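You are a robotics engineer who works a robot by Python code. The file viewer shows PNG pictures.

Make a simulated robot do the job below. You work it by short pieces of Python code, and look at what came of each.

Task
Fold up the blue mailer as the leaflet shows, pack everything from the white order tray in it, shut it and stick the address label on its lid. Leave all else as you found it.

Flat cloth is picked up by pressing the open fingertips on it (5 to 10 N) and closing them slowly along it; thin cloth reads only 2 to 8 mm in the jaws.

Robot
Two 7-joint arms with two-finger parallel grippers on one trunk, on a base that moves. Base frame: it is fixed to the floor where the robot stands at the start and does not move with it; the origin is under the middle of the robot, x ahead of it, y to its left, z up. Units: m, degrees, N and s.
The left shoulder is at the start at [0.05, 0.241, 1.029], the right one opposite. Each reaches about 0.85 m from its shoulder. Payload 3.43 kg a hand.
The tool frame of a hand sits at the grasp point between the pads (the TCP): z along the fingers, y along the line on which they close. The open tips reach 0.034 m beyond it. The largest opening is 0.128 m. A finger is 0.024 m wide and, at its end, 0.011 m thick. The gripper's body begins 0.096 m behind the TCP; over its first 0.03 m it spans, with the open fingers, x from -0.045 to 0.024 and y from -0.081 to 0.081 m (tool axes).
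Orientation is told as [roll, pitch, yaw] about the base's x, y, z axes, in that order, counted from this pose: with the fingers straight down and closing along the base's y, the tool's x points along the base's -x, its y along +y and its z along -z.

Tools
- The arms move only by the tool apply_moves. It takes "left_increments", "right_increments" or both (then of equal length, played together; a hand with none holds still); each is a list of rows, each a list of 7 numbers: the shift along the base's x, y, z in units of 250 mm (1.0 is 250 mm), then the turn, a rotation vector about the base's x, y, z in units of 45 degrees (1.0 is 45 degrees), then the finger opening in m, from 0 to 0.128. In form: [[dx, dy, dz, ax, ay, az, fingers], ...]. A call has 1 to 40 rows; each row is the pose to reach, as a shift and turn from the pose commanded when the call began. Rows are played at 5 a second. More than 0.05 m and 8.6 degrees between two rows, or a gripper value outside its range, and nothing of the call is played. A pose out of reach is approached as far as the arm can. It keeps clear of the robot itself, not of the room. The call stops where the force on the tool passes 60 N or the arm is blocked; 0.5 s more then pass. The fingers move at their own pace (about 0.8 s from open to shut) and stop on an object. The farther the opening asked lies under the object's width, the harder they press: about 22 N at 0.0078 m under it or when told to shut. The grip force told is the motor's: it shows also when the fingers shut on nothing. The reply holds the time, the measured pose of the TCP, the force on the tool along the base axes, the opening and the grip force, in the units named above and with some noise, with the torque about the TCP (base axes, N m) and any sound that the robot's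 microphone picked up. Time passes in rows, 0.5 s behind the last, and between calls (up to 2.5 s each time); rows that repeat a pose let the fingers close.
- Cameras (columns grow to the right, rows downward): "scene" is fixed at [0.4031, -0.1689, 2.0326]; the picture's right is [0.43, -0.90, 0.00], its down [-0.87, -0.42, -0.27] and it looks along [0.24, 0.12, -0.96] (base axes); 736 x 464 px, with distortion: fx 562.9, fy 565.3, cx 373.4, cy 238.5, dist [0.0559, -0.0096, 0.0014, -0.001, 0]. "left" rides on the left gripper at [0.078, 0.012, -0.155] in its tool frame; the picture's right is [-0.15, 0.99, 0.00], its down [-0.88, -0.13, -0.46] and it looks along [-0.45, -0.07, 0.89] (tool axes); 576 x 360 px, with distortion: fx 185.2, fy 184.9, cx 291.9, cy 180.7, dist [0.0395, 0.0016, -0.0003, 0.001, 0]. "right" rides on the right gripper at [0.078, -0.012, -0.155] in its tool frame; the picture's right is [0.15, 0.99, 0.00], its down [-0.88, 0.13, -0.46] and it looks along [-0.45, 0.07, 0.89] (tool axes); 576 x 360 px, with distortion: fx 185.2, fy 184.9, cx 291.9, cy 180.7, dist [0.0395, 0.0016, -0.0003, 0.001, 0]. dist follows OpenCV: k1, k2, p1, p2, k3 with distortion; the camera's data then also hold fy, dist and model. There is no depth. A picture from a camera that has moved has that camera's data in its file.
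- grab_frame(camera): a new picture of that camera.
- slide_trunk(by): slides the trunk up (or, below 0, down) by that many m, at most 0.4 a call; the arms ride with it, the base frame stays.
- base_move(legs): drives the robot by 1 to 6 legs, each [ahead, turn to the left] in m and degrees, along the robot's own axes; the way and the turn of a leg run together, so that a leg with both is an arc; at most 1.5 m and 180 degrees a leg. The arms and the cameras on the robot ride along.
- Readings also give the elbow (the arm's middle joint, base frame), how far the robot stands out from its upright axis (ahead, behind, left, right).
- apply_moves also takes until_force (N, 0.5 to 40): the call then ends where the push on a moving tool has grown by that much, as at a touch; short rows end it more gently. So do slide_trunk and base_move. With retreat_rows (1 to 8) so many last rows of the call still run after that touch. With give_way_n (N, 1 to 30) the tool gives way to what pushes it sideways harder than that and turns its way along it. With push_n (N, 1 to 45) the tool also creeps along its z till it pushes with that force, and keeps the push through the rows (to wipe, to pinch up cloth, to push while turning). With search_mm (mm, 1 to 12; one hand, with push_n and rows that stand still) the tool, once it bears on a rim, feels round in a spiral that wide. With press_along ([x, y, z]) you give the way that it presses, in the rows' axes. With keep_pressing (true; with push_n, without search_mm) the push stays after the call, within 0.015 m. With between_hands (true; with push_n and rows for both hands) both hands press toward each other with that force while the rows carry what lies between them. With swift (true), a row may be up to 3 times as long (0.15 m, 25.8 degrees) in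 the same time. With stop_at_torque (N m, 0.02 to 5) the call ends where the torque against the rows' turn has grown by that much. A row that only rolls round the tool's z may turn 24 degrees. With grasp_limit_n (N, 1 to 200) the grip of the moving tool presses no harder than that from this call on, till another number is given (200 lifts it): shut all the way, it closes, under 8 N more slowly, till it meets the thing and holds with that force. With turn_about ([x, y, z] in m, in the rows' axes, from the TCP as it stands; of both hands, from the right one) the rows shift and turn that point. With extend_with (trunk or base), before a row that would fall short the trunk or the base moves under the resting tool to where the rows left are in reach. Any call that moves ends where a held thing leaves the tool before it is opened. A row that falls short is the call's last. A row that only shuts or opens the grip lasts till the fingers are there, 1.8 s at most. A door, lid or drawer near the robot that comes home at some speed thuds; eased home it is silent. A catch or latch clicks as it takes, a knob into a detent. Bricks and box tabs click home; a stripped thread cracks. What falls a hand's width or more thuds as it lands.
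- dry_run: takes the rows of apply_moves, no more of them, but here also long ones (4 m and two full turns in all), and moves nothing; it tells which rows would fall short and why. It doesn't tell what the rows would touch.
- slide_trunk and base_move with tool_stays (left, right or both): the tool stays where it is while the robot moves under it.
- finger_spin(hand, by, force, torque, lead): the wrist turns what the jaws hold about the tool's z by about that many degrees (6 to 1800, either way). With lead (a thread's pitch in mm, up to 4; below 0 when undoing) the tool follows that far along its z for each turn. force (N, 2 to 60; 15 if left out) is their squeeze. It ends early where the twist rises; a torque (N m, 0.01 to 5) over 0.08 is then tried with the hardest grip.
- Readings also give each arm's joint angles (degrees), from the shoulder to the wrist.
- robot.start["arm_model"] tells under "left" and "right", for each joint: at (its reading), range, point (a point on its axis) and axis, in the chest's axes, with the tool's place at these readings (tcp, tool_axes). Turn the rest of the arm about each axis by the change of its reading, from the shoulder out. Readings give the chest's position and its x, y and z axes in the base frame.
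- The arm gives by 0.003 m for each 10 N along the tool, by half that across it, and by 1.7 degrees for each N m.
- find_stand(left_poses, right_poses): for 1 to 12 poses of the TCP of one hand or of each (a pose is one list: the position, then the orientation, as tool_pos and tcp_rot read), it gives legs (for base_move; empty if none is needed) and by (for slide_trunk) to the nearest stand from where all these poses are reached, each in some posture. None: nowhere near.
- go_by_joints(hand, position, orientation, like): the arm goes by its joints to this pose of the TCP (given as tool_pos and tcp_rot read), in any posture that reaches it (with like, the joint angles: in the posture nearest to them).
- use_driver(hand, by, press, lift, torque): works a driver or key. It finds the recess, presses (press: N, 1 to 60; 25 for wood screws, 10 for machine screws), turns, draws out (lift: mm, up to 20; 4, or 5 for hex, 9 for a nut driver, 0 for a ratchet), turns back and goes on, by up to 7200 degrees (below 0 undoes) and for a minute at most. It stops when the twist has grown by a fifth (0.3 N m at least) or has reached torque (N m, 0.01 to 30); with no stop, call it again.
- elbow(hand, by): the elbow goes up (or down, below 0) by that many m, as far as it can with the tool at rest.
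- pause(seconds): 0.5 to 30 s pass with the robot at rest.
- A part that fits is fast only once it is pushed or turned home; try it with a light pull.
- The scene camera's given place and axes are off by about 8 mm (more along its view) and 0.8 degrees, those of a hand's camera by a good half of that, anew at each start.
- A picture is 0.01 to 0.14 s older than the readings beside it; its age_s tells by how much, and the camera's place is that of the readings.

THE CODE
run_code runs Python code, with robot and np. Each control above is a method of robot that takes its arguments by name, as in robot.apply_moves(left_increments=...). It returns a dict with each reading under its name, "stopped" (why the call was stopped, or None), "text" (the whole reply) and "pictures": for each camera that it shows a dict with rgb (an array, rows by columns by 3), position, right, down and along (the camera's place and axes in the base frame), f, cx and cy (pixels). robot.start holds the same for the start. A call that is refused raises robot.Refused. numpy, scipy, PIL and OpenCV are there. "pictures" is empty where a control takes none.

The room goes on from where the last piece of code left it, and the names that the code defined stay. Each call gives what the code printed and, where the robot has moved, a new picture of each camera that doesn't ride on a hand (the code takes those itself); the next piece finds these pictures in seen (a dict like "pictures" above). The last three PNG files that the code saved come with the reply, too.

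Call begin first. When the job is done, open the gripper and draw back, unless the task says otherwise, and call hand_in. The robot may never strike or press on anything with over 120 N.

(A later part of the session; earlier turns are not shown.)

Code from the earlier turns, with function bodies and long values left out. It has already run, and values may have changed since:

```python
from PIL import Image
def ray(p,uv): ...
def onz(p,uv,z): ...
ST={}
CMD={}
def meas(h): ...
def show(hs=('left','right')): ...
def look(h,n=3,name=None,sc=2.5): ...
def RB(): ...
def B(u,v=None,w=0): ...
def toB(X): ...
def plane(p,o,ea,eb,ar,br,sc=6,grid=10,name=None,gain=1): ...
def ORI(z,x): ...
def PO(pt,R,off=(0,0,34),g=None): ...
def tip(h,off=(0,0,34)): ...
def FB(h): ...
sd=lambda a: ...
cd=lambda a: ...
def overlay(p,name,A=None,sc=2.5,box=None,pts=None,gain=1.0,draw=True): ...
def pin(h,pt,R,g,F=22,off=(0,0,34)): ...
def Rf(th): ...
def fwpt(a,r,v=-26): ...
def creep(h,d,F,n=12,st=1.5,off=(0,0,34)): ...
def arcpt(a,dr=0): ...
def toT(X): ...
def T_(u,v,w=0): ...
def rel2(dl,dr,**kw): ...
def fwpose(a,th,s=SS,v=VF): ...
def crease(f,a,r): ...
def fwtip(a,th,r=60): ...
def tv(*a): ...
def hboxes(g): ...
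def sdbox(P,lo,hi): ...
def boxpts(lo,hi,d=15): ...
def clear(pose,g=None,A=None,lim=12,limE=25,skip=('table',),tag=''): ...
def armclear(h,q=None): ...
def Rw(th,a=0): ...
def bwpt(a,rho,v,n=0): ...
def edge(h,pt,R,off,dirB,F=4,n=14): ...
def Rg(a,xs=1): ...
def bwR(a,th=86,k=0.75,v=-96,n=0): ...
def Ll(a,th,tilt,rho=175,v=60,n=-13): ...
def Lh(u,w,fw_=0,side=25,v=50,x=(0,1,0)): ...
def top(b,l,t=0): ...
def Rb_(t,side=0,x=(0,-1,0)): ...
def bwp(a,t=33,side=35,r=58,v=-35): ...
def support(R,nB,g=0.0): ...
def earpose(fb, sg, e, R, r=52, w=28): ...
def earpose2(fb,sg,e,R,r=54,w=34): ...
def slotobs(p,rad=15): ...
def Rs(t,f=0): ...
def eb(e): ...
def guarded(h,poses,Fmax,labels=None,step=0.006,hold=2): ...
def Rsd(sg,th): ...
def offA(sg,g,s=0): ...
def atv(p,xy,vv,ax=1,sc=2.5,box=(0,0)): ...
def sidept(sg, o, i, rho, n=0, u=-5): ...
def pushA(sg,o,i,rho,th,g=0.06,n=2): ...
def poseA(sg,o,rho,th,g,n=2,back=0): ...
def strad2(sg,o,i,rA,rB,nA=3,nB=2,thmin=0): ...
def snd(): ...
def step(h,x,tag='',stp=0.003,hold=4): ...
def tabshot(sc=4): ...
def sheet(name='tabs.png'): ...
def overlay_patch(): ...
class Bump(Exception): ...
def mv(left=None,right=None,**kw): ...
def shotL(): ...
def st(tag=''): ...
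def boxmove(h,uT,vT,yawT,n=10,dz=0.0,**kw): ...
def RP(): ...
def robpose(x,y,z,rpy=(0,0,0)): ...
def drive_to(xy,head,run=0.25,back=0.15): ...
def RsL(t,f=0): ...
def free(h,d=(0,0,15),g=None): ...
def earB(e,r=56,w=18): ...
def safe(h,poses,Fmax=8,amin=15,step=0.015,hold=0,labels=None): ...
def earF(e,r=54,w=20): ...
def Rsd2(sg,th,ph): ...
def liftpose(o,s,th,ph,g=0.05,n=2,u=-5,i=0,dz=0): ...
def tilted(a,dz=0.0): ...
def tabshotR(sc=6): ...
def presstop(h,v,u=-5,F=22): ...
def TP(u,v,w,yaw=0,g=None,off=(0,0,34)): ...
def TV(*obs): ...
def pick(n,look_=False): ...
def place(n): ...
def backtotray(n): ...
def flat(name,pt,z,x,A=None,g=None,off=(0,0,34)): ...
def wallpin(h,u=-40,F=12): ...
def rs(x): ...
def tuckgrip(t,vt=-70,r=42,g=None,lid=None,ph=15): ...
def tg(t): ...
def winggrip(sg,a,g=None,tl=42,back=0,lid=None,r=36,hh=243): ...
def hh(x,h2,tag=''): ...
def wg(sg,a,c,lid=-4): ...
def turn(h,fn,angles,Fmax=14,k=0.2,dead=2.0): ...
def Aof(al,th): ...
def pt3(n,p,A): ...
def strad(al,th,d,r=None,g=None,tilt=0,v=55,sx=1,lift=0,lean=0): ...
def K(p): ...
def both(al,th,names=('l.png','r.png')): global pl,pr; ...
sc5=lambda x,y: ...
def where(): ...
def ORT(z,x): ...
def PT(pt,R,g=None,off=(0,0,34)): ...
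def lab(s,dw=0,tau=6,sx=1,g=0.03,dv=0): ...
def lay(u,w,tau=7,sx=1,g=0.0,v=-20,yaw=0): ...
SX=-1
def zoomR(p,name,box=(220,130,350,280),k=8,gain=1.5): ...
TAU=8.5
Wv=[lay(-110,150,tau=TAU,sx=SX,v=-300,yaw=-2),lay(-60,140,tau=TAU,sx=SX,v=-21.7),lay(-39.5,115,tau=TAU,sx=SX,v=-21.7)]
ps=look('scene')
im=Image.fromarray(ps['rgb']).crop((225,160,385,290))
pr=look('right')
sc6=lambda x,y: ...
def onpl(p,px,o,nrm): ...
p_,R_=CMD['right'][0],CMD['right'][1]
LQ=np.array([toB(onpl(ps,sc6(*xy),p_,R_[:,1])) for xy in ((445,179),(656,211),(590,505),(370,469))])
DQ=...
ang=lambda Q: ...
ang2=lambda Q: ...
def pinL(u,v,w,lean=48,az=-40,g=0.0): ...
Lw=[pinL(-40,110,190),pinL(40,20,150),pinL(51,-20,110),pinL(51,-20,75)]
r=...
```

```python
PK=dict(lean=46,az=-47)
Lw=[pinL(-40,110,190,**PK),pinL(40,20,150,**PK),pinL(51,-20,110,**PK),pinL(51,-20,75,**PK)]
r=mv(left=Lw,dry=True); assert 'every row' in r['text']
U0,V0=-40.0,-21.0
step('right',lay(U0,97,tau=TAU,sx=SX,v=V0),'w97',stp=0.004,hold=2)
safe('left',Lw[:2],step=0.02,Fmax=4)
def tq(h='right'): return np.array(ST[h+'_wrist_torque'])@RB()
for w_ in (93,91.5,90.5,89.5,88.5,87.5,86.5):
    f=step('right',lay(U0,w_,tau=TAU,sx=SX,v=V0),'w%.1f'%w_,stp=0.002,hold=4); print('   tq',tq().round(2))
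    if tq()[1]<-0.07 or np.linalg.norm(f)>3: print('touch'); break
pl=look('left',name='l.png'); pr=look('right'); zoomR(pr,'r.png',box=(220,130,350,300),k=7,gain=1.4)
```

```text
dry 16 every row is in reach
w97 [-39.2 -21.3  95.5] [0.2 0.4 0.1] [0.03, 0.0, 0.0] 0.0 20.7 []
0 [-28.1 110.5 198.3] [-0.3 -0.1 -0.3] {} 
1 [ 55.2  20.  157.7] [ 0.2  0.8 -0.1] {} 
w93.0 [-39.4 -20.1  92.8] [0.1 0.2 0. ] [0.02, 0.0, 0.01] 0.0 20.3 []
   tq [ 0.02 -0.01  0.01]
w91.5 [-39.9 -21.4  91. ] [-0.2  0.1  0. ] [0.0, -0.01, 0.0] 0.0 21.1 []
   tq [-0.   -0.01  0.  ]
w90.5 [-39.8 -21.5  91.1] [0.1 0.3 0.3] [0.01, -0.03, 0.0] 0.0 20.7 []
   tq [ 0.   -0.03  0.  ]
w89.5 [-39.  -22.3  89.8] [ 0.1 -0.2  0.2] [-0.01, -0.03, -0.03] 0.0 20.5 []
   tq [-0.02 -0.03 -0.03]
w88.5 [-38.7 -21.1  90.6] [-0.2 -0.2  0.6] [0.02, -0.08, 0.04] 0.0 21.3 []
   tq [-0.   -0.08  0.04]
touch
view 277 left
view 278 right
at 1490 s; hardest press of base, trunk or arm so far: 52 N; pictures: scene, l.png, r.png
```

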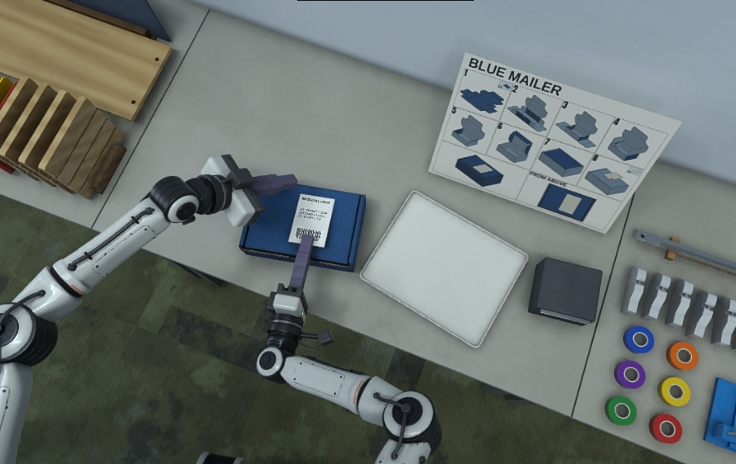

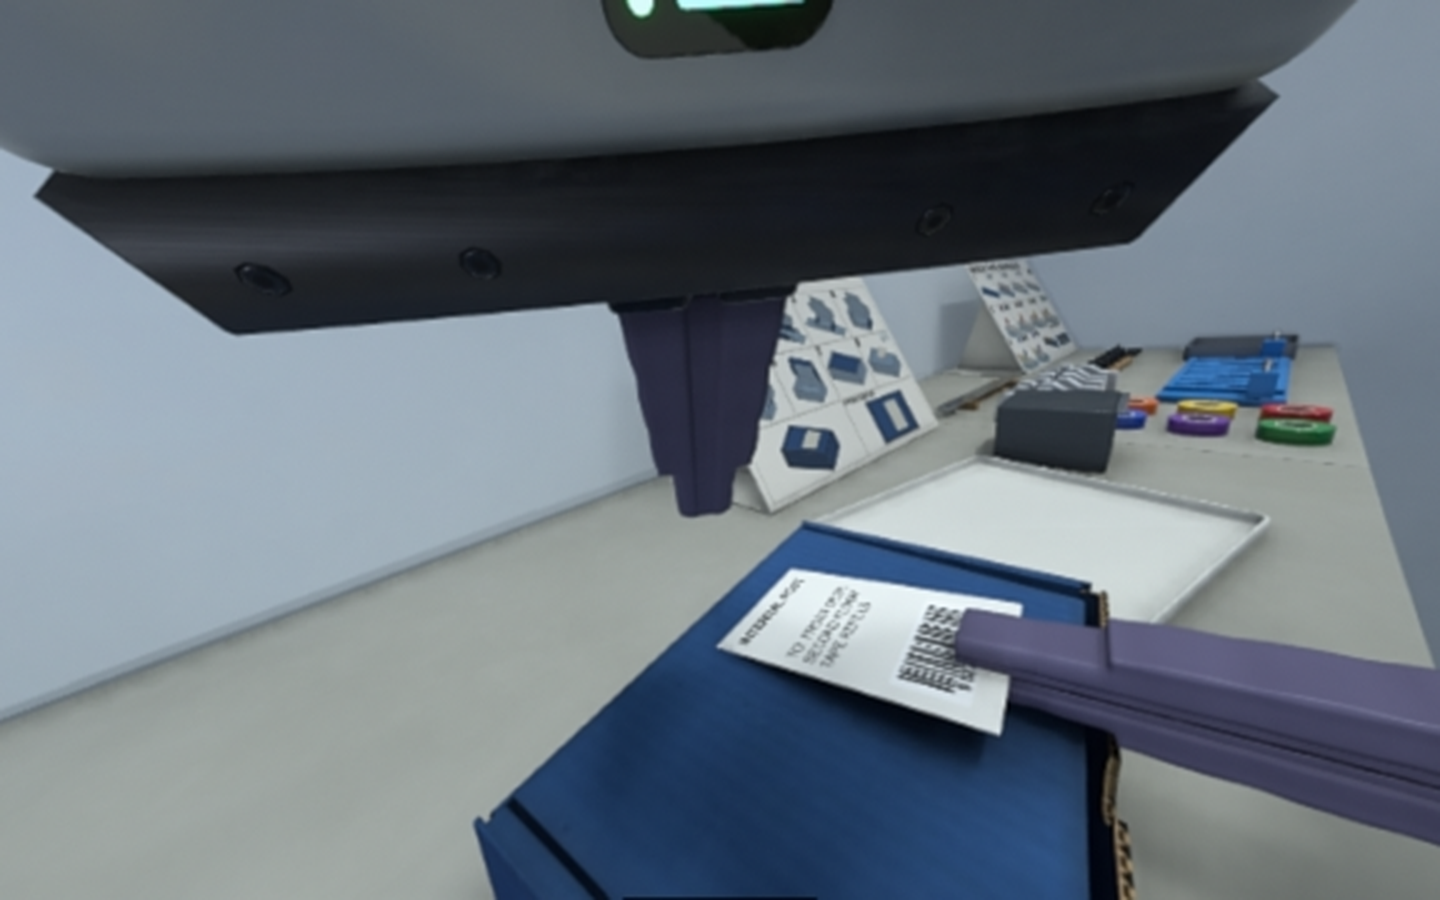

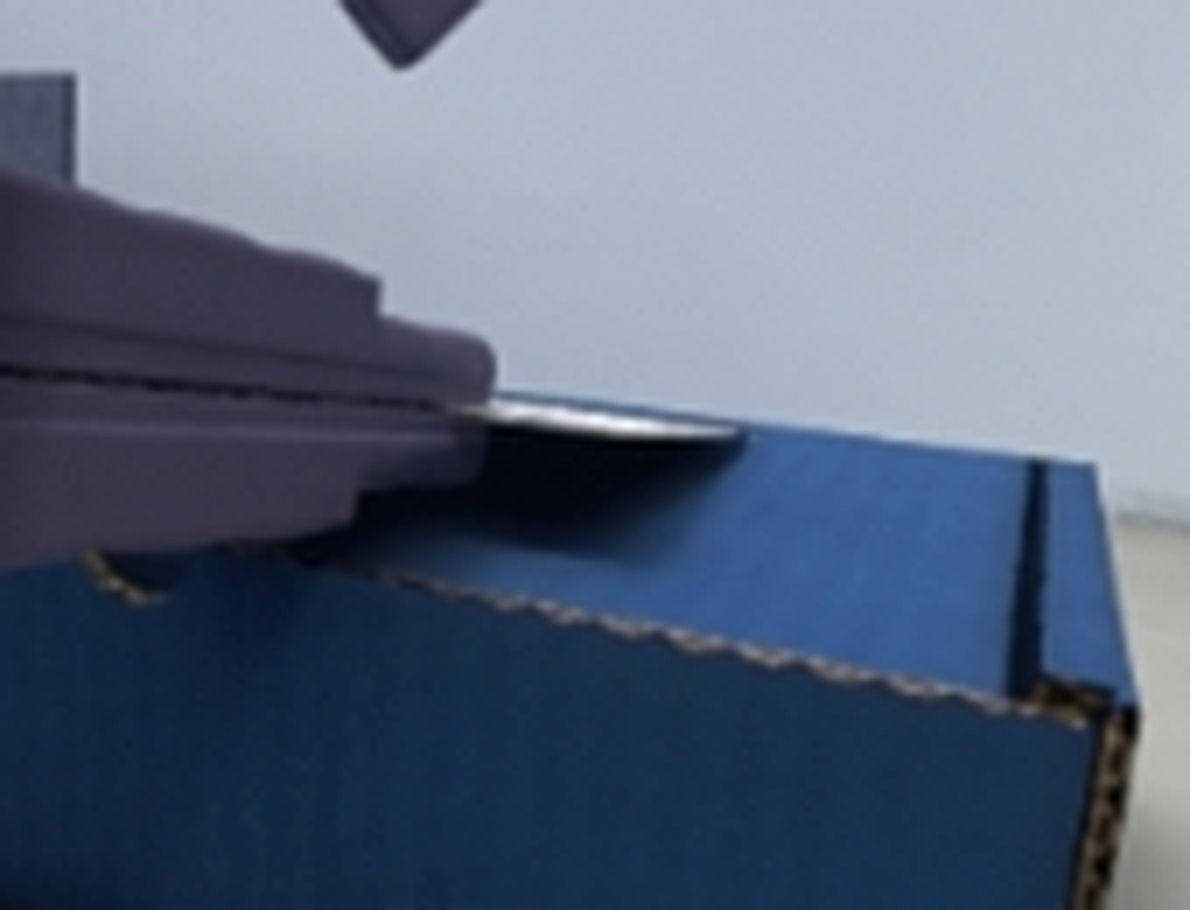

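```python
step('right',lay(U0,89.8,tau=TAU,sx=SX,v=V0),'ease',stp=0.002,hold=2)
safe('left',[pinL(49,-20,110,**PK),pinL(49,-20,84,**PK)],step=0.008,Fmax=3,hold=2)
for w_ in (81,79.5,78.5,77.5,76.5,75.5,74.5,73.5):
    f=step('left',pinL(49,-20,w_,**PK),'w%.1f'%w_,stp=0.002,hold=4); print('   R',FB('right').round(1),tq().round(2))
    if f[2]>1.6: print('pinned'); break
WP=w_
pl=look('left',name='l.png'); pr=look('right'); zoomR(pr,'r.png',box=(220,130,350,300),k=7,gain=1.4)
```

```text
ease [-40.  -21.9  90.1] [-0.2 -0.2  0.5] [0.0, -0.07, 0.0] 0.0 20.1 []
0 [ 63.2 -19.1 117.6] [-0.2 -0.1 -0.1] {} 
1 [ 61.3 -18.7  93.4] [ 0.3 -0.  -0.2] {} 
w81.0 [ 63.8 -20.3  89.8] [ 0.1  0.2 -0.6] [-0.02, 0.01, 0.03] 0.0002 16.9 []
   R [0.1 0.3 0.6] [ 0.01 -0.07 -0.01]
w79.5 [ 64.2 -19.3  89.3] [-0.2 -0.4  0.1] [0.01, -0.02, 0.01] 0.0002 16.8 []
   R [-0.2  0.1  0.7] [-0.03 -0.06  0.04]
w78.5 [ 64.9 -19.2  86.6] [ 0.  -0.  -0.1] [0.01, 0.0, -0.02] 0.0002 17.6 []
   R [-0.1 -0.2  0.6] [-0.02 -0.07  0.  ]
w77.5 [ 63.4 -19.1  86.3] [-0.2  0.   0.1] [0.02, 0.01, 0.03] 0.0002 17.6 []
   R [0.1 0.2 0.5] [-0.01 -0.08 -0.04]
w76.5 [ 62.9 -18.6  85.5] [-0.1 -0.2  0. ] [0.01, 0.0, 0.01] 0.0002 16.9 []
   R [-0.4  0.1  0.5] [-0.04 -0.1   0.  ]
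w75.5 [ 64.  -18.7  84.2] [0.2 0.2 0.4] [0.0, -0.02, 0.0] 0.0002 16.8 []
   R [-0.  -0.   0.5] [ 0.02 -0.08  0.  ]
w74.5 [ 64.1 -18.7  83.9] [-0.   0.2  1.4] [0.02, -0.05, -0.01] 0.0002 16.8 []
   R [ 0.3 -0.2  0.2] [-0.02 -0.08  0.  ]
w73.5 [ 64.1 -18.6  83.9] [-0.6  0.4  3.5] [-0.04, 0.01, 0.03] 0.0002 17.0 []
   R [0.7 0.1 0. ] [-0.07 -0.05  0.  ]
pinned
view 279 left
view 280 right
at 1504 s; hardest press of base, trunk or arm so far: 52 N; pictures: scene, l.png, r.png
```

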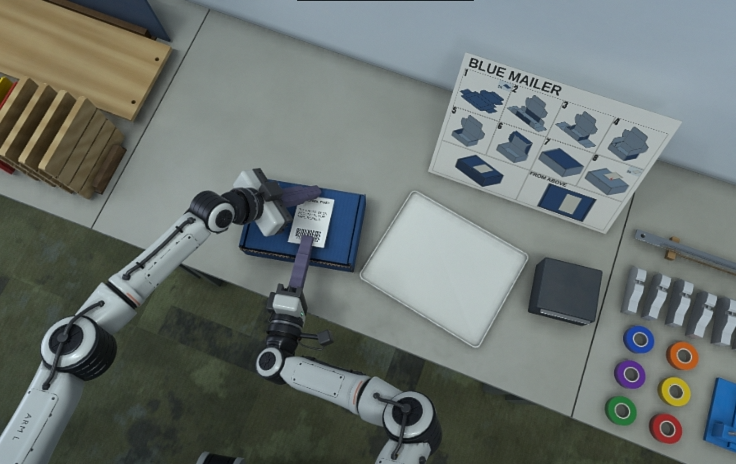

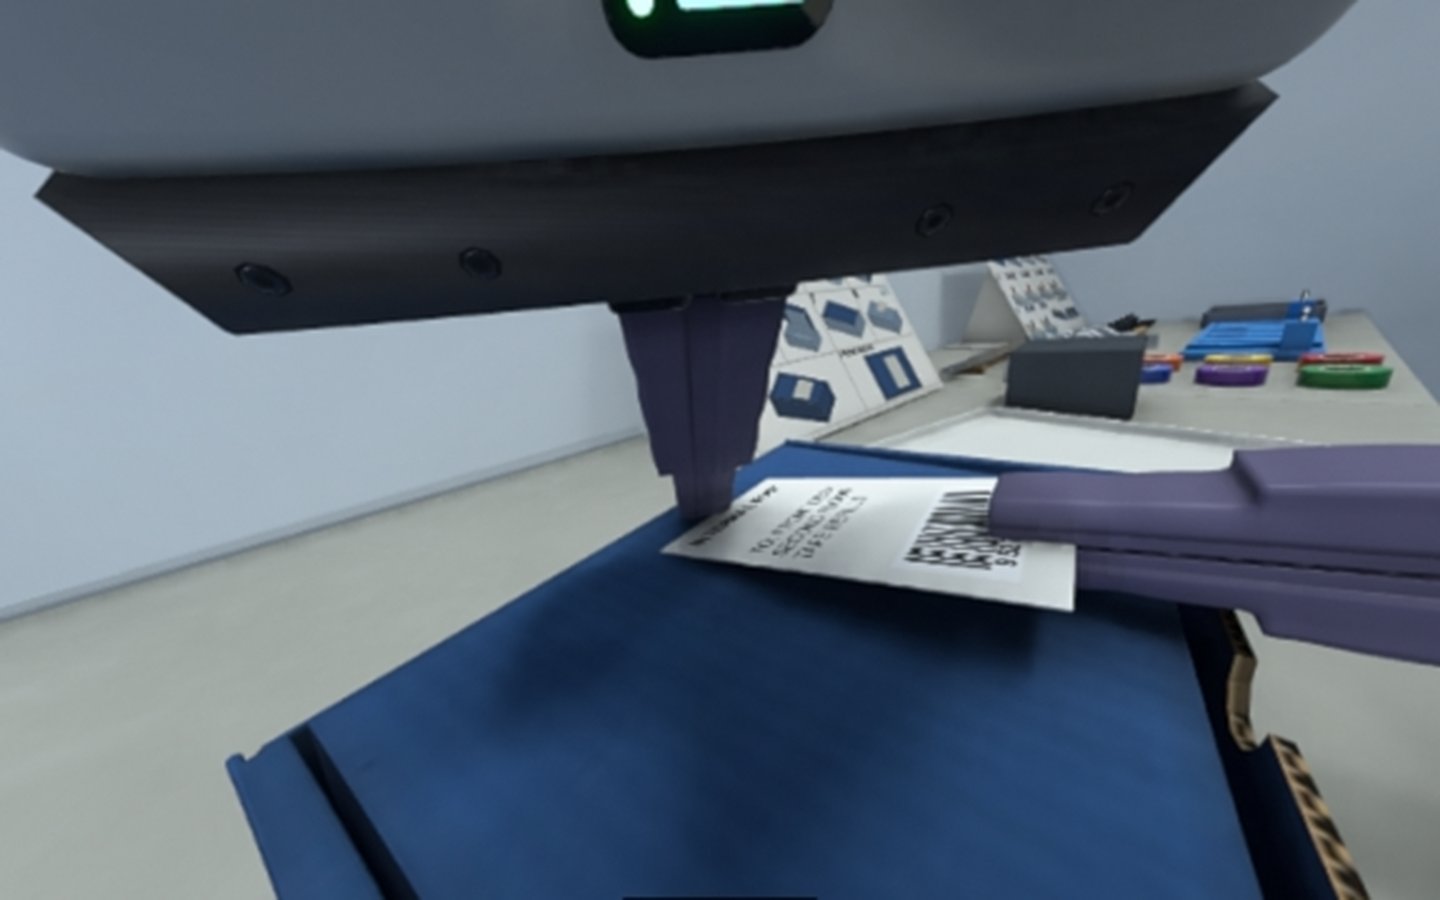

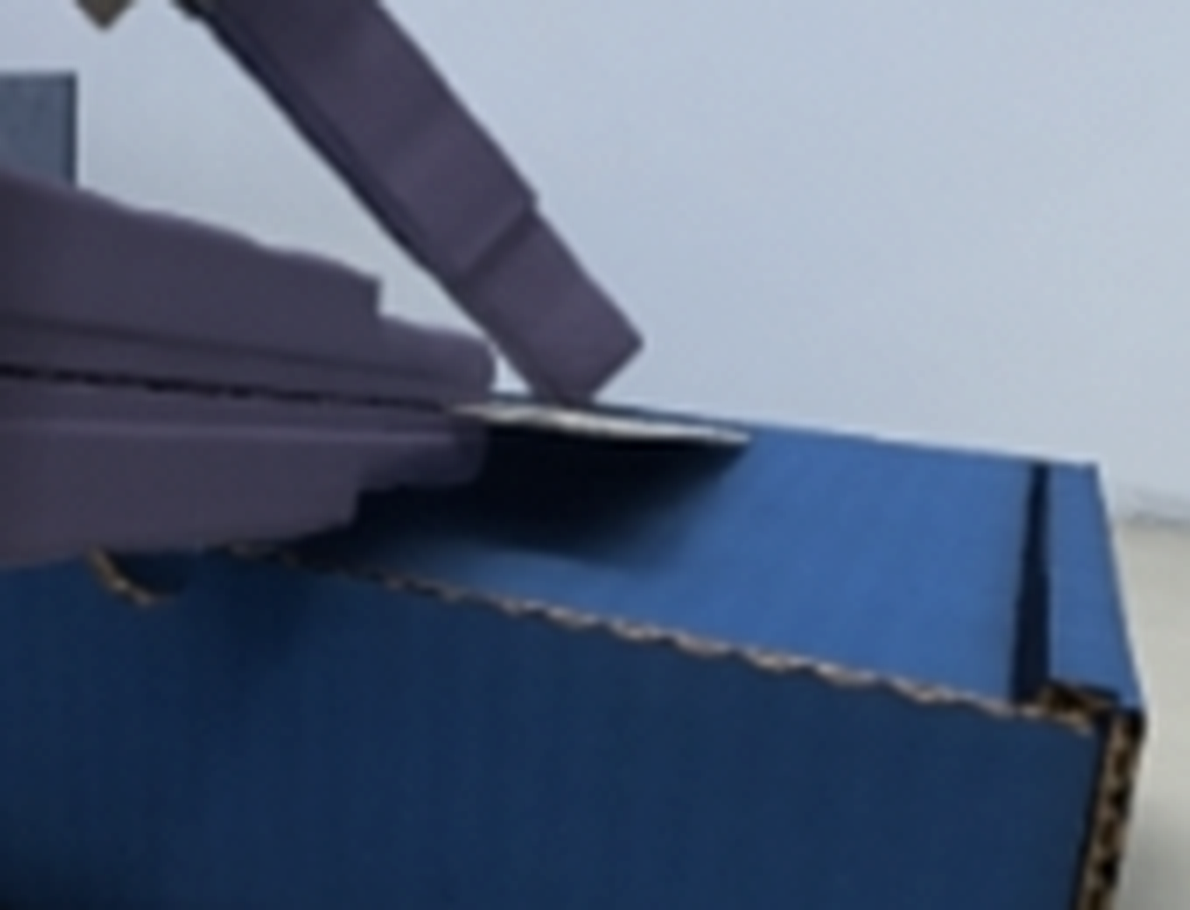

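```python
step('right',lay(U0,89.8,tau=TAU,sx=SX,v=V0,g=0.007),'open',hold=5); print('   L',FB('left').round(1))
for s_ in (5,10,14,18,24,34):
    f=step('right',lay(U0-s_,89.8+0.02*s_,tau=TAU,sx=SX,v=V0,g=0.007),'back %d'%s_,stp=0.002,hold=2); print('   L',FB('left').round(1))
    if np.linalg.norm(f)>3: print('GUARD'); break
pl=look('left',name='l.png'); pr=look('right'); zoomR(pr,'r.png',box=(220,130,350,300),k=7,gain=1.4)
```

```text
open [-39.9 -20.5  91. ] [-0.1  0.2  0. ] [0.04, -0.01, 0.01] 0.0076 0.1 []
   L [-0.7  0.3  3.6]
back 5 [-45.6 -21.7  91.4] [ 0.2  0.2 -0.4] [-0.01, 0.0, 0.0] 0.0076 0.1 []
   L [-0.7  0.2  3.9]
back 10 [-51.  -22.8  90.2] [-0.4  0.  -0.6] [-0.01, 0.03, 0.01] 0.0076 0.1 []
   L [-0.2  0.2  3.5]
back 14 [-53.7 -21.5  91. ] [-0.2 -0.   0.1] [-0.03, 0.02, 0.02] 0.0076 0.1 []
   L [-0.4  0.5  3.2]
back 18 [-56.8 -20.9  90.6] [-0.1  0.2 -0.3] [0.0, 0.0, 0.03] 0.0076 0.1 []
   L [-0.8  0.4  3.3]
back 24 [-63.7 -20.5  90.5] [-0.  -0.4 -0.1] [0.02, -0.02, -0.03] 0.0076 0.0 []
   L [-0.7  0.1  2.9]
back 34 [-72.3 -20.4  89. ] [-0.2 -0.4 -0.2] [0.02, -0.01, -0.01] 0.0076 0.0 []
   L [-0.7  0.6  3.5]
view 281 left
view 282 right
at 1513 s; hardest press of base, trunk or arm so far: 52 N; pictures: scene, l.png, r.png
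```

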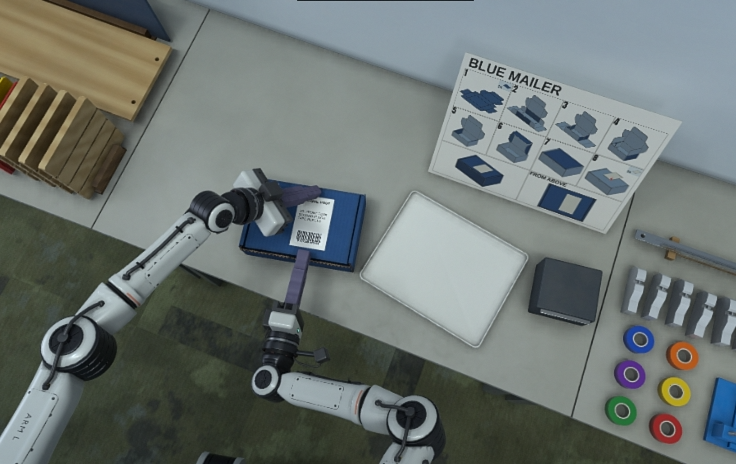

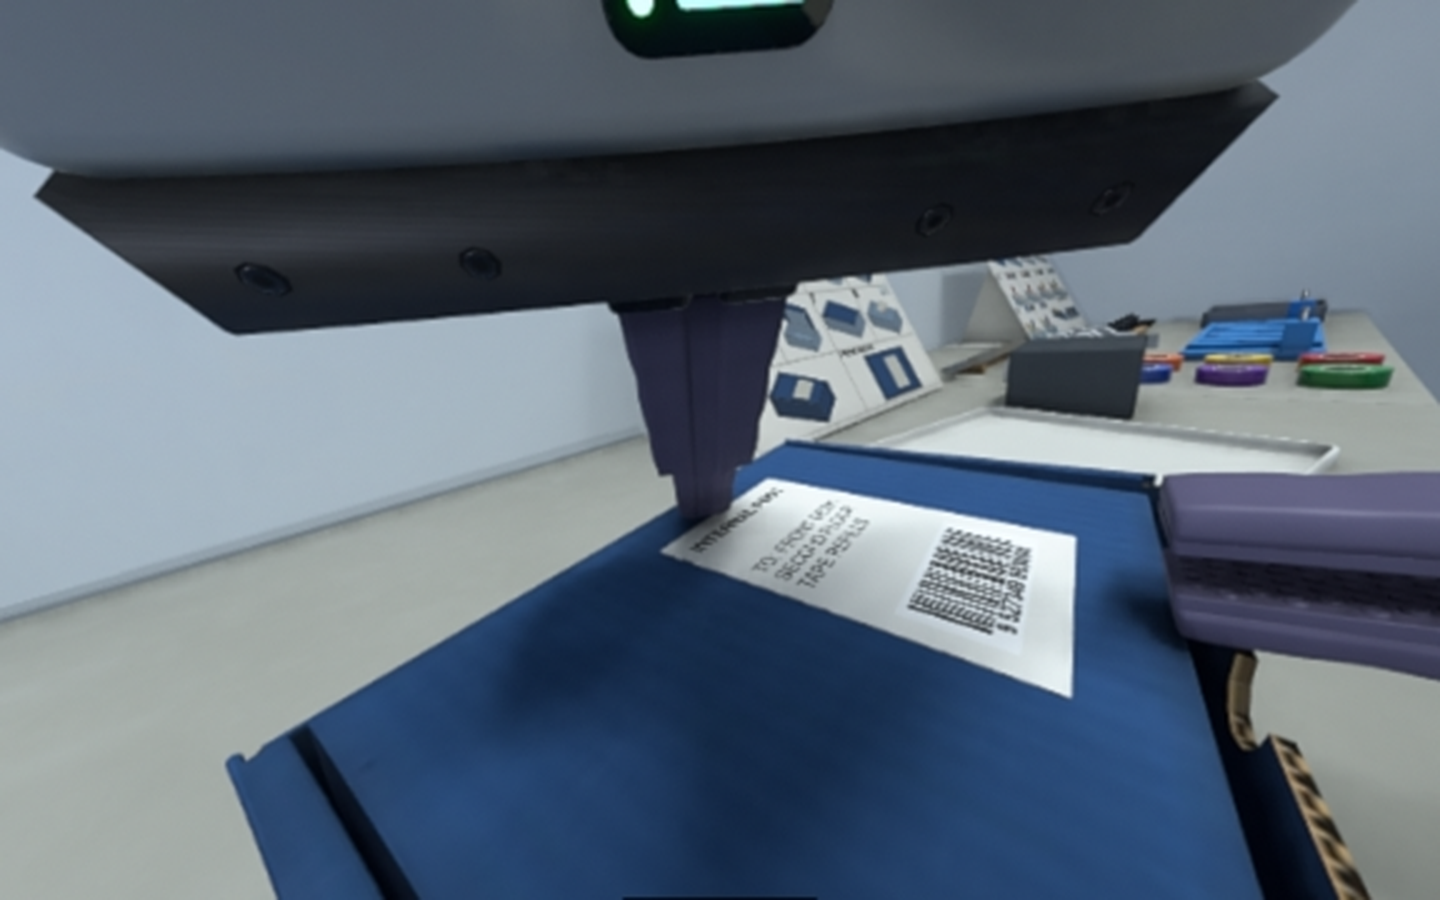

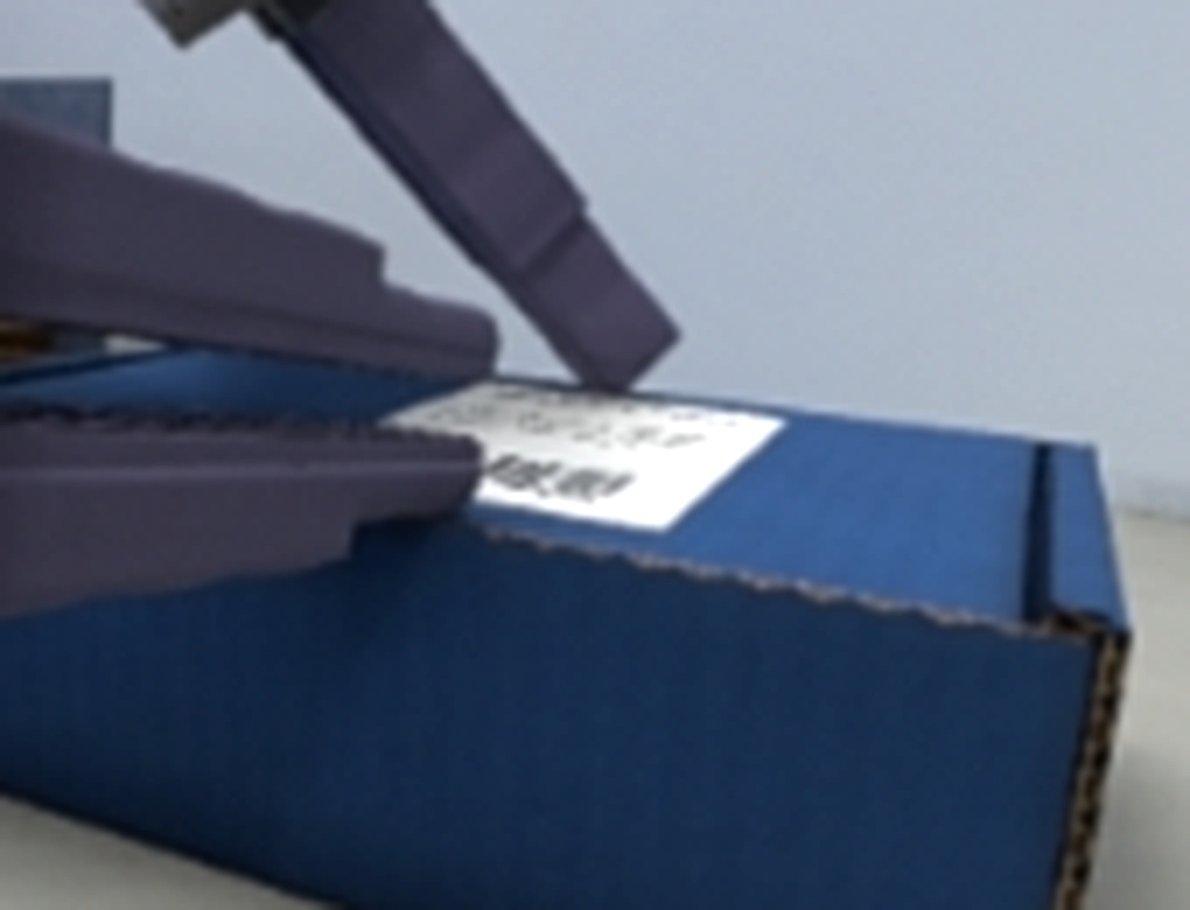

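```python
Wv=[lay(-105,105,tau=TAU,sx=SX,v=V0,g=0.02),lay(-130,160,tau=20,sx=SX,v=-230,g=0.02)]
r=mv(right=Wv,dry=True); assert 'every row' in r['text']
safe('right',Wv,step=0.015,Fmax=4)
step('left',pinL(49,-20,86,**PK),'off',stp=0.004,hold=1)
def edgeL(u,v,w):
    R=pinL(0,0,0,**PK)[1]; return PO([u,v,w],R,off=(12,0,34),g=0.0)
def dab(u,v,F=10):
    w0=74.2+(u-50)*0.018
    mv(left=[edgeL(u,v,w0+11),edgeL(u,v,w0+3)],step=0.008,hold=2,quiet=True)
    w_=w0+3; f=FB('left')
    for k in range(14):
        w_-=1.5 if f[2]<F-4 else 0.8
        mv(left=[edgeL(u,v,w_)],step=0.003,hold=3,quiet=True); f=FB('left'); s_=snd()
        if s_: print('   ',s_)
        if f[2]>=F or np.hypot(f[0],f[1])>5: break
    mv(left=[edgeL(u,v,w_)],hold=5,quiet=True); print((u,v),'w',round(w_,1),FB('left').round(1),tip('left',(12,0,34)).round(1),snd() or '')
    mv(left=[edgeL(u,v,w0+1)],step=0.002,quiet=True); mv(left=[edgeL(u,v,w0+11)],step=0.005,quiet=True)
PTS=[(0,-20),(42,-20),(44,4),(44,-44),(0,-44),(-44,-44),(-44,-20),(-44,4),(0,4)]
r=mv(left=[edgeL(u,v,74) for u,v in PTS],dry=True); assert 'every row' in r['text']
print([hh(edgeL(u,v,74),'right')[0] for u,v in PTS]); 
for u,v in PTS: clear(edgeL(u,v,70),lim=10,tag=str((u,v)))
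dab(0,-20,12)
pl=look('left',name='l.png')
```

```text
dry 10 right hand would fall short: row 10 (row 10: joint 5, 7 at its end (1 is at the shoulder); short by 0.029 m and 2.0 degrees; another posture of the arm reaches the last pose; with extend_with the robot looks for a place from which the rows are in reach)
Traceback (most recent call last):
  File "code215", line 2, in <module>
    r=mv(right=Wv,dry=True); assert 'every row' in r['text']
                                    ^^^^^^^^^^^^^^^^^^^^^^^^
AssertionError
at 1513 s; hardest press of base, trunk or arm so far: 52 N; pictures: scene
```

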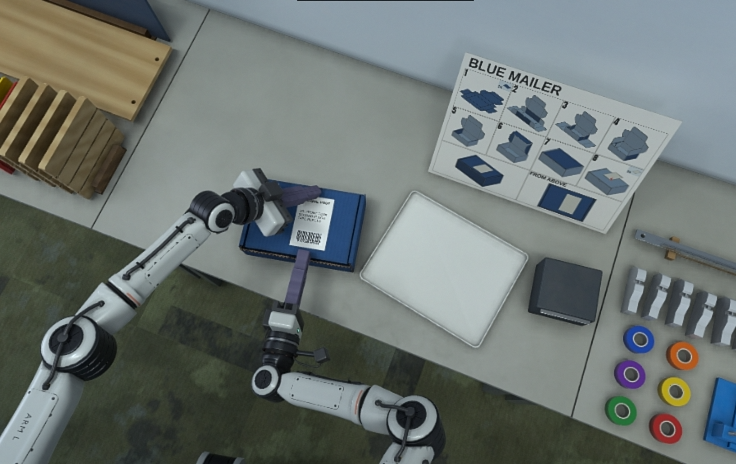

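```python
show(['right'])
cands={'a':[lay(-100,110,tau=TAU,sx=SX,v=V0,g=0.02),PO([-100,-130,160],ORI([cd(25),0.2,-sd(25)],[0,-1,-0.8]),g=0.02),PO([-120,-260,200],ORI([cd(50),0.1,-sd(50)],[0,0,-1]),g=0.02)],
'b':[lay(-100,110,tau=TAU,sx=SX,v=V0,g=0.02),PO([-110,-160,160],ORI([cd(20),0.4,-sd(20)],[0,-1,-0.4]),g=0.02),PO([-120,-260,200],ORI([cd(50),0.3,-sd(50)],[0,-0.3,-1]),g=0.02)]}
for k_,Wv in cands.items():
    print(k_,end=' '); r=mv(right=Wv,dry=True); print([hh(x,'left') for x in Wv],[clear(x) for x in Wv])
```

```text
R p [0.5745 0.0908 0.894 ] rpy [-81.5, -0.1, 106.1] F [0.6, -0.5, 0.5] T [0.02, -0.01, -0.01] w 0.0076 gf 0.0 J [64, 18, -110, 95, 158, 84, -157]
a dry 17 right hand would fall short: row 6, 7, 8, 9, 10, 11, 12, 13, 14, 15, 16, 17 (row 6: joint 5, 7 at its end (1 is at the shoulder); short by 0.009 m and 3.0 degrees; another posture of the arm reaches the last pose; with extend_with the robot looks for a place from which the rows are in reach)
[(43, 'f-/body'), (125, 'f+/body'), (232, 'f+/body')] [{}, {}, {}]
b dry 16 right hand would fall short: row 10, 11, 12, 13, 14, 15, 16 (row 10: joint 3, 5 at its end (1 is at the shoulder); short by 0.005 m and 2.0 degrees; another posture of the arm reaches the last pose; with extend_with the robot looks for a place from which the rows are in reach)
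[(43, 'f-/body'), (155, 'f-/body'), (237, 'f+/body')] [{}, {}, {}]
at 1513 s; hardest press of base, trunk or arm so far: 52 N; pictures: scene
```

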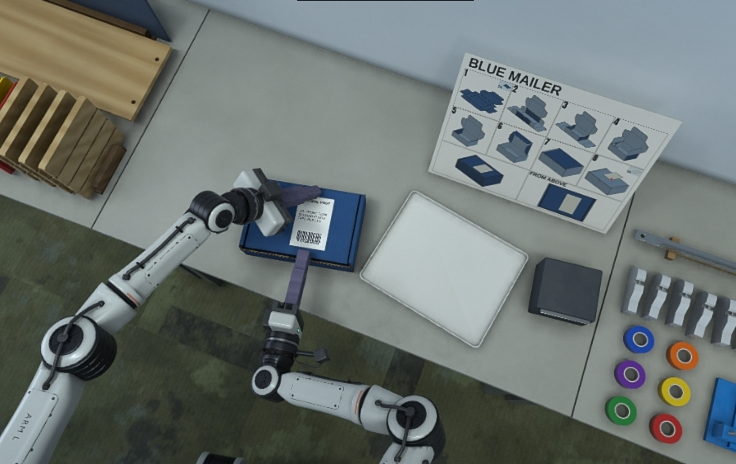

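```python
Wv=[lay(-95,108,tau=TAU,sx=SX,v=V0,g=0.02),lay(-110,130,tau=TAU,sx=SX,v=-150,g=0.02,yaw=-1),lay(-120,140,tau=TAU,sx=SX,v=-260,g=0.02,yaw=-2)]
r=mv(right=Wv,dry=True); assert 'every row' in r['text']; print([hh(x,'left') for x in Wv],[clear(x) for x in Wv])
safe('right',Wv,step=0.015,Fmax=4); show(['right'])
step('left',pinL(49,-20,86,**PK),'off',stp=0.004,hold=1)
def edgeL(u,v,w):
    R=pinL(0,0,0,**PK)[1]; return PO([u,v,w],R,off=(12,0,34),g=0.0)
def dab(u,v,F=10):
    w0=74.2+(u-50)*0.018
    mv(left=[edgeL(u,v,w0+11),edgeL(u,v,w0+3)],step=0.008,hold=2,quiet=True)
    w_=w0+3; f=FB('left')
    for k in range(14):
        w_-=1.5 if f[2]<F-4 else 0.8
        mv(left=[edgeL(u,v,w_)],step=0.003,hold=3,quiet=True); f=FB('left'); s_=snd()
        if s_: print('   ',s_)
        if f[2]>=F or np.hypot(f[0],f[1])>5: break
    mv(left=[edgeL(u,v,w_)],hold=5,quiet=True); print((u,v),'w',round(w_,1),FB('left').round(1),tip('left',(12,0,34)).round(1),snd() or '')
    mv(left=[edgeL(u,v,w0+1)],step=0.002,quiet=True); mv(left=[edgeL(u,v,w0+11)],step=0.005,quiet=True)
PTS=[(0,-20),(42,-20),(44,4),(44,-44),(0,-44),(-44,-44),(-44,-20),(-44,4),(0,4)]
r=mv(left=[edgeL(u,v,74) for u,v in PTS],dry=True); assert 'every row' in r['text']
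print([hh(edgeL(u,v,74),'right')[0] for u,v in PTS]); 
for u,v in PTS: clear(edgeL(u,v,70),lim=10,tag=str((u,v)))
dab(0,-20,12)
pl=look('left',name='l.png')
```

```text
dry 10 every row is in reach
[(41, 'f-/body'), (149, 'f-/body'), (247, 'f-/body')] [{}, {}, {}]
0 [-96.  -22.3 108.2] [ 0.   0.1 -1. ] {} 
1 [-110.1 -149.4  130.4] [-0.6  0.1  1.4] {} 
2 [-120.3 -263.   142.3] [-0.6 -0.6 -0.4] {} 
R p [ 0.5966 -0.1545  0.9473] rpy [-81.5, -0.2, 104.4] F [-0.4, -0.7, -0.4] T [0.01, -0.01, 0.03] w 0.0203 gf 0.1 J [74, 64, -119, 122, 145, 69, -150]
off [ 63.5 -20.1  94.9] [0.6 0.1 0.2] [0.01, -0.02, 0.02] 0.0002 17.3 []
dry 15 every row is in reach
[226, 235, 258, 214, 203, 191, 212, 233, 249]
(0, -20) {'f+/lid': -1, 'f-/lid': -1}
(42, -20) {'f+/lid': -2, 'f-/lid': -1}
(44, 4) {'f+/lid': -2, 'f-/lid': -2}
(44, -44) {'f+/lid': -2, 'f-/lid': -2}
(0, -44) {'f+/lid': -2, 'f-/lid': -2}
(-44, -44) {'f+/lid': -1, 'f-/lid': -1}
(-44, -20) {'f+/lid': 0, 'f-/lid': 0}
(-44, 4) {'f+/lid': -1, 'f-/lid': 0}
(0, 4) {'f+/lid': -1, 'f-/lid': -1}
!! off left 0.0102 1.0
!! off left 0.0102 1.0
(0, -20) w 64.0 [-0.3 -0.  12.2] [  2.6 -20.7  74.2] 
view 283 left
at 1536 s; hardest press of base, trunk or arm so far: 52 N; pictures: scene, l.png
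```

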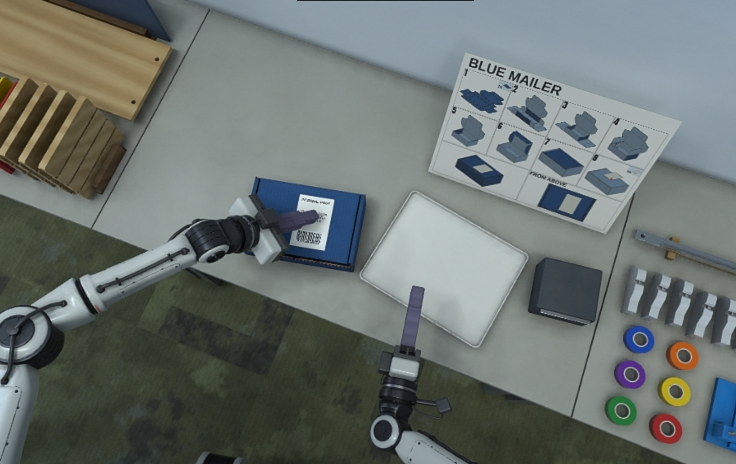

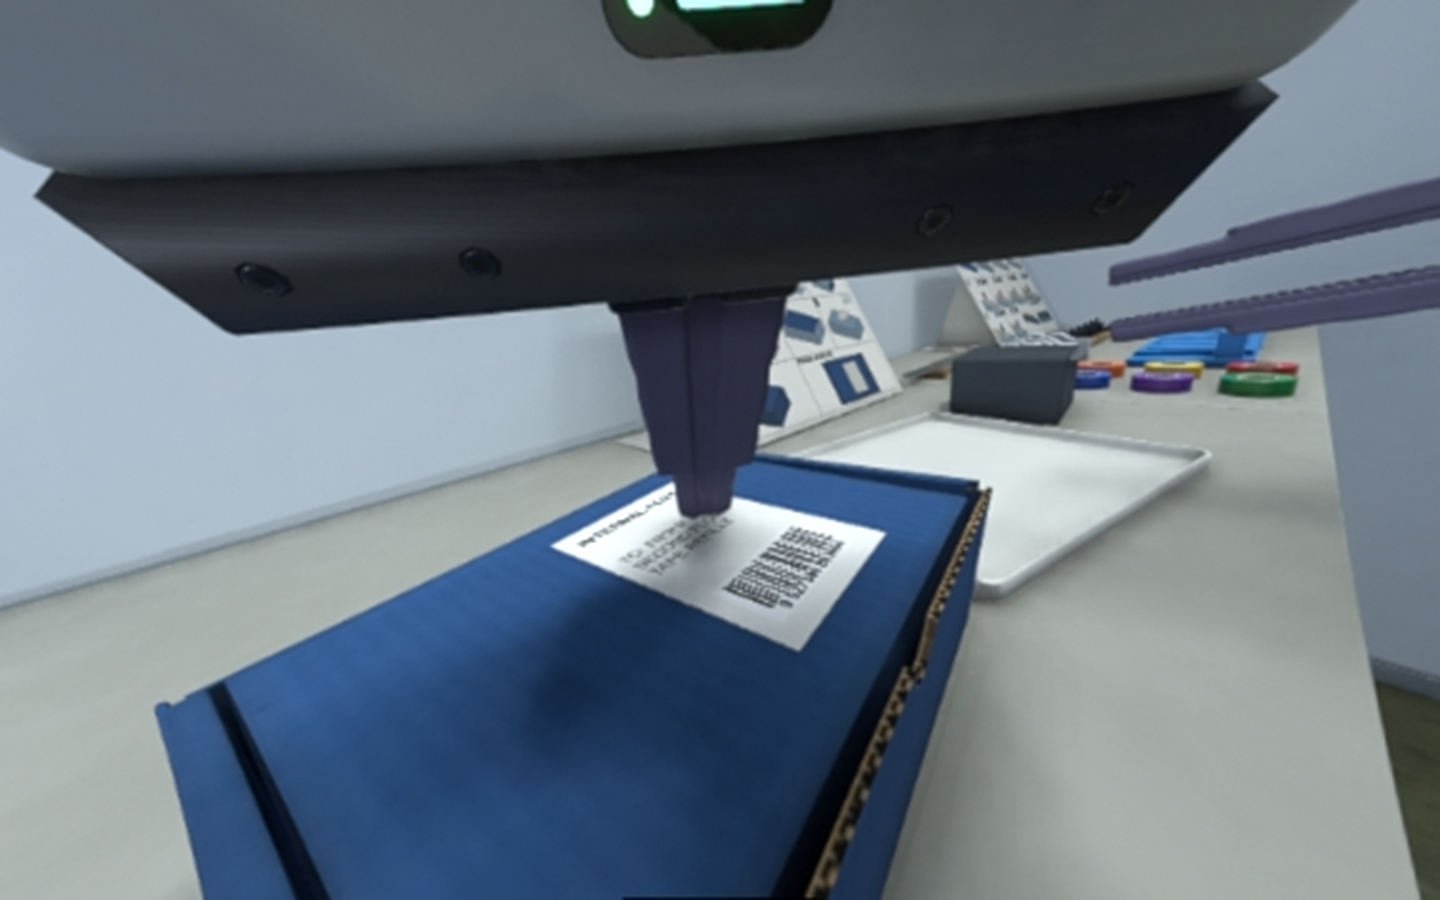

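```python
for u,v in PTS[1:]: dab(u,v,9)
safe('left',[edgeL(-20,20,130)],step=0.01)
pl=look('left',name='l.png')
```

```text
!! off left 0.0076 0.6
!! off left 0.0084 0.7
!! off left 0.0084 0.7
(42, -20) w 67.8 [-0.6  0.4 10.1] [ 43.7 -20.7  76.2] 
(44, 4) w 68.7 [-1.2  2.5  8.9] [44.7  3.6 74.8] 
(44, -44) w 69.5 [-2.9  1.4  9.2] [ 44.3 -43.9  75.5] 
(0, -44) w 68.7 [-1.4  2.7  8.9] [  1.7 -43.2  72.6] 
(-44, -44) w 67.1 [ 0.   2.8 10.1] [-40.4 -43.5  71.6] 
(-44, -20) w 66.4 [-0.4  0.1  9.9] [-41.5 -21.3  72.8] 
(-44, 4) w 66.3 [-1.7  1.2  9.3] [-43.4   3.5  71.9] 
(0, 4) w 68.6 [-1.2  1.4  9. ] [-0.   3.1 73.7] 
0 [-16.3  13.3 139.1] [-0.1  0.1 -0.2] {} 
view 284 left
at 1628 s; hardest press of base, trunk or arm so far: 52 N; pictures: scene, l.png
```

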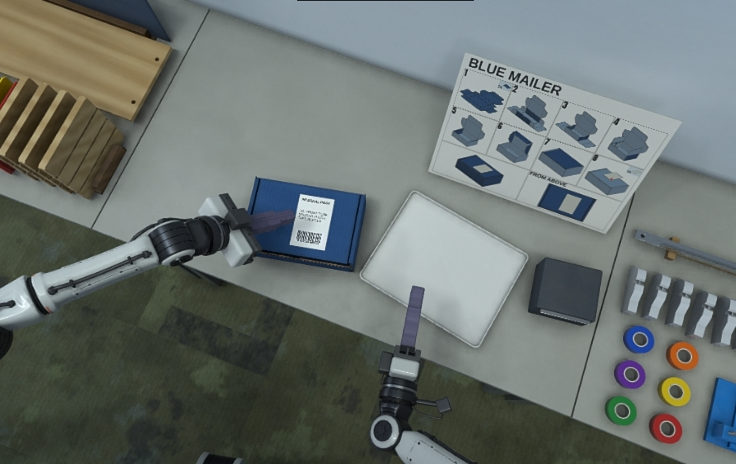

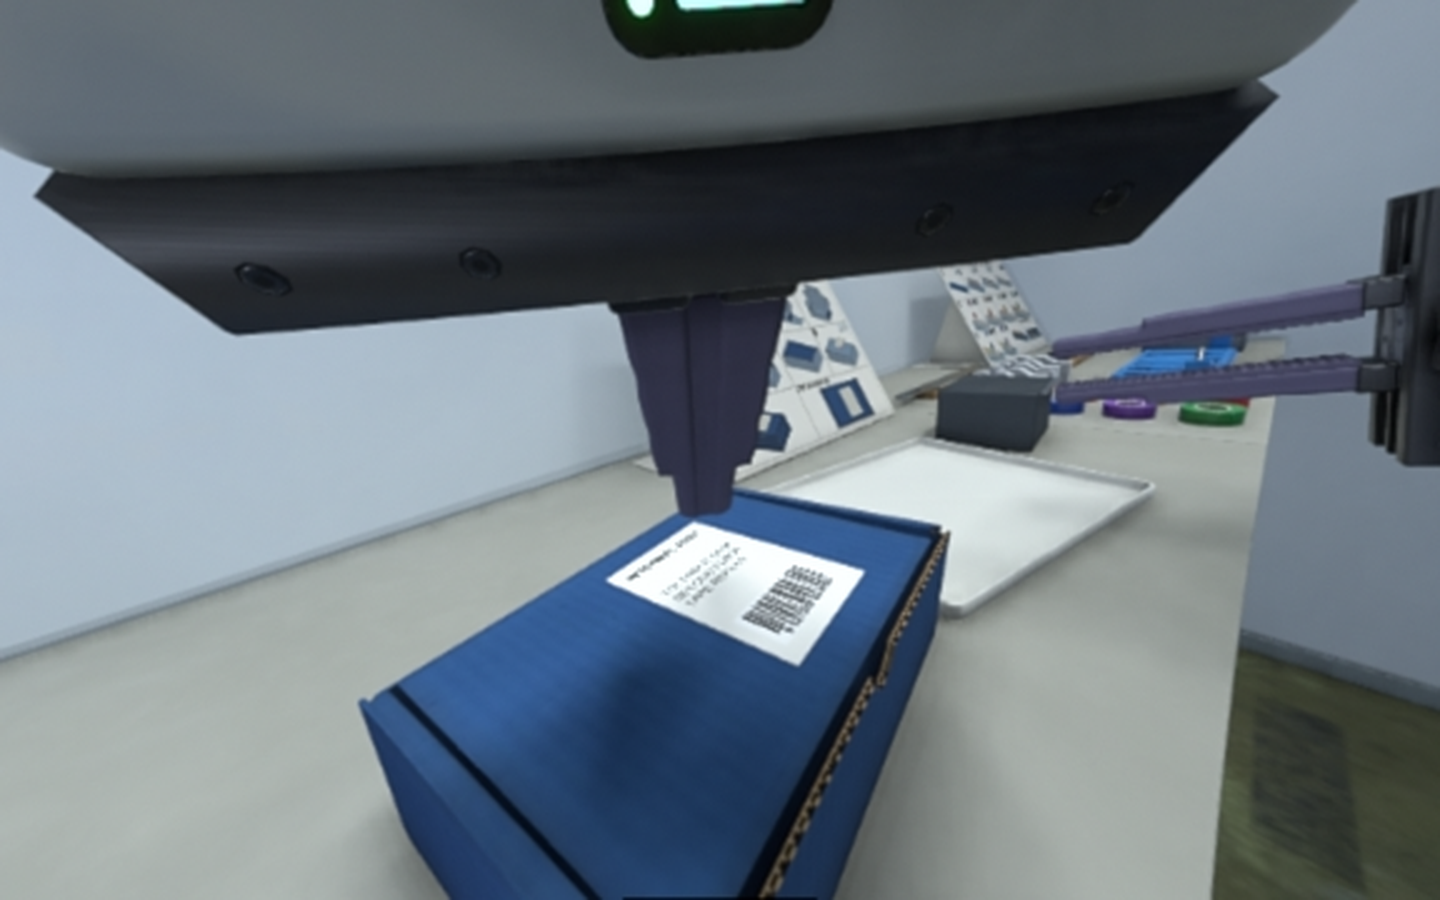

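```python
safe('left',[edgeL(-60,110,170)],step=0.015)
psA=look('scene',n=6)
mv(left=[edgeL(30,-20,100),edgeL(30,-20,77)],step=0.012,hold=2,quiet=True)
w_=77
for k in range(8):
    w_-=0.8; mv(left=[edgeL(30,-20,w_)],step=0.003,hold=3,quiet=True); f=FB('left')
    if f[2]>2.0: break
print(w_,f.round(1))
plA=look('left')
for dv in (2,4,7,10,13):
    f=step('left',edgeL(30,-20+dv,w_),'dv %d'%dv,stp=0.0015,hold=3)
plB=look('left')
mv(left=[edgeL(30,-7,w_+6)],step=0.002,quiet=True); safe('left',[edgeL(20,10,110),edgeL(-60,110,170)],step=0.015)
psB=look('scene',n=6)
eu=RB()@np.array([1,0,0.]); ev=RB()@np.array([0,1,0.])
ia=plane(psA,B(0,0,74),-ev,-eu,(-135,135),(-100,100),sc=3,grid=20,gain=1.2); ib=plane(psB,B(0,0,74),-ev,-eu,(-135,135),(-100,100),sc=3,grid=20,gain=1.2)
im=Image.new('RGB',(ia.width*2,ia.height)); im.paste(ia,(0,0)); im.paste(ib,(ia.width,0)); im.save('s.png')
def cen(p):
    g_=p['rgb'][170:270,260:360].astype(float); m_=np.clip((g_[...,0]-70)/60,0,1)
    yy,xx=np.mgrid[170:270,260:360]; X_=toB(onz(p,np.c_[xx.ravel(),yy.ravel()],0.874)); k_=(abs(X_[:,0])<70)&(abs(X_[:,1]+20)<60); w__=m_.ravel()*k_
    return (X_*w__[:,None]).sum(0)/w__.sum()
print(cen(psA).round(2),cen(psB).round(2))
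```

```text
0 [-53.8 103.4 177. ] [ 0.7 -0.5 -0.6] {} 
view 285 scene
73.80000000000001 [-0.7 -0.2  3.1]
view 286 left
dv 2 [ 35.4 -25.   82.7] [-0.7 -1.5  3.3] [-0.08, -0.06, -0.04] 0.0002 17.6 []
dv 4 [ 35.5 -25.3  82.9] [-0. -2.  3.] [-0.07, -0.06, -0.01] 0.0002 17.1 []
dv 7 [ 35.5 -22.3  84. ] [-0.2 -1.5  3.1] [-0.1, -0.05, -0.01] 0.0002 17.0 []
dv 10 [ 36.5 -17.5  83.1] [ 0.1 -1.4  3.3] [-0.09, -0.06, -0.04] 0.0002 17.9 []
dv 13 [ 36.8 -15.4  82.9] [-0.2 -1.7  3.3] [-0.06, -0.04, 0.0] 0.0002 17.9 []
view 287 left
0 [ 26.2   4.5 117.9] [ 0.3 -0.9  0. ] {} 
1 [-53.1 104.4 176.7] [-0.7  0.1  0.2] {} 
view 288 scene
[ -0.89 -19.29  74.  ] [ -1.08 -18.23  74.  ]
at 1647 s; hardest press of base, trunk or arm so far: 52 N; pictures: scene, s.png
```

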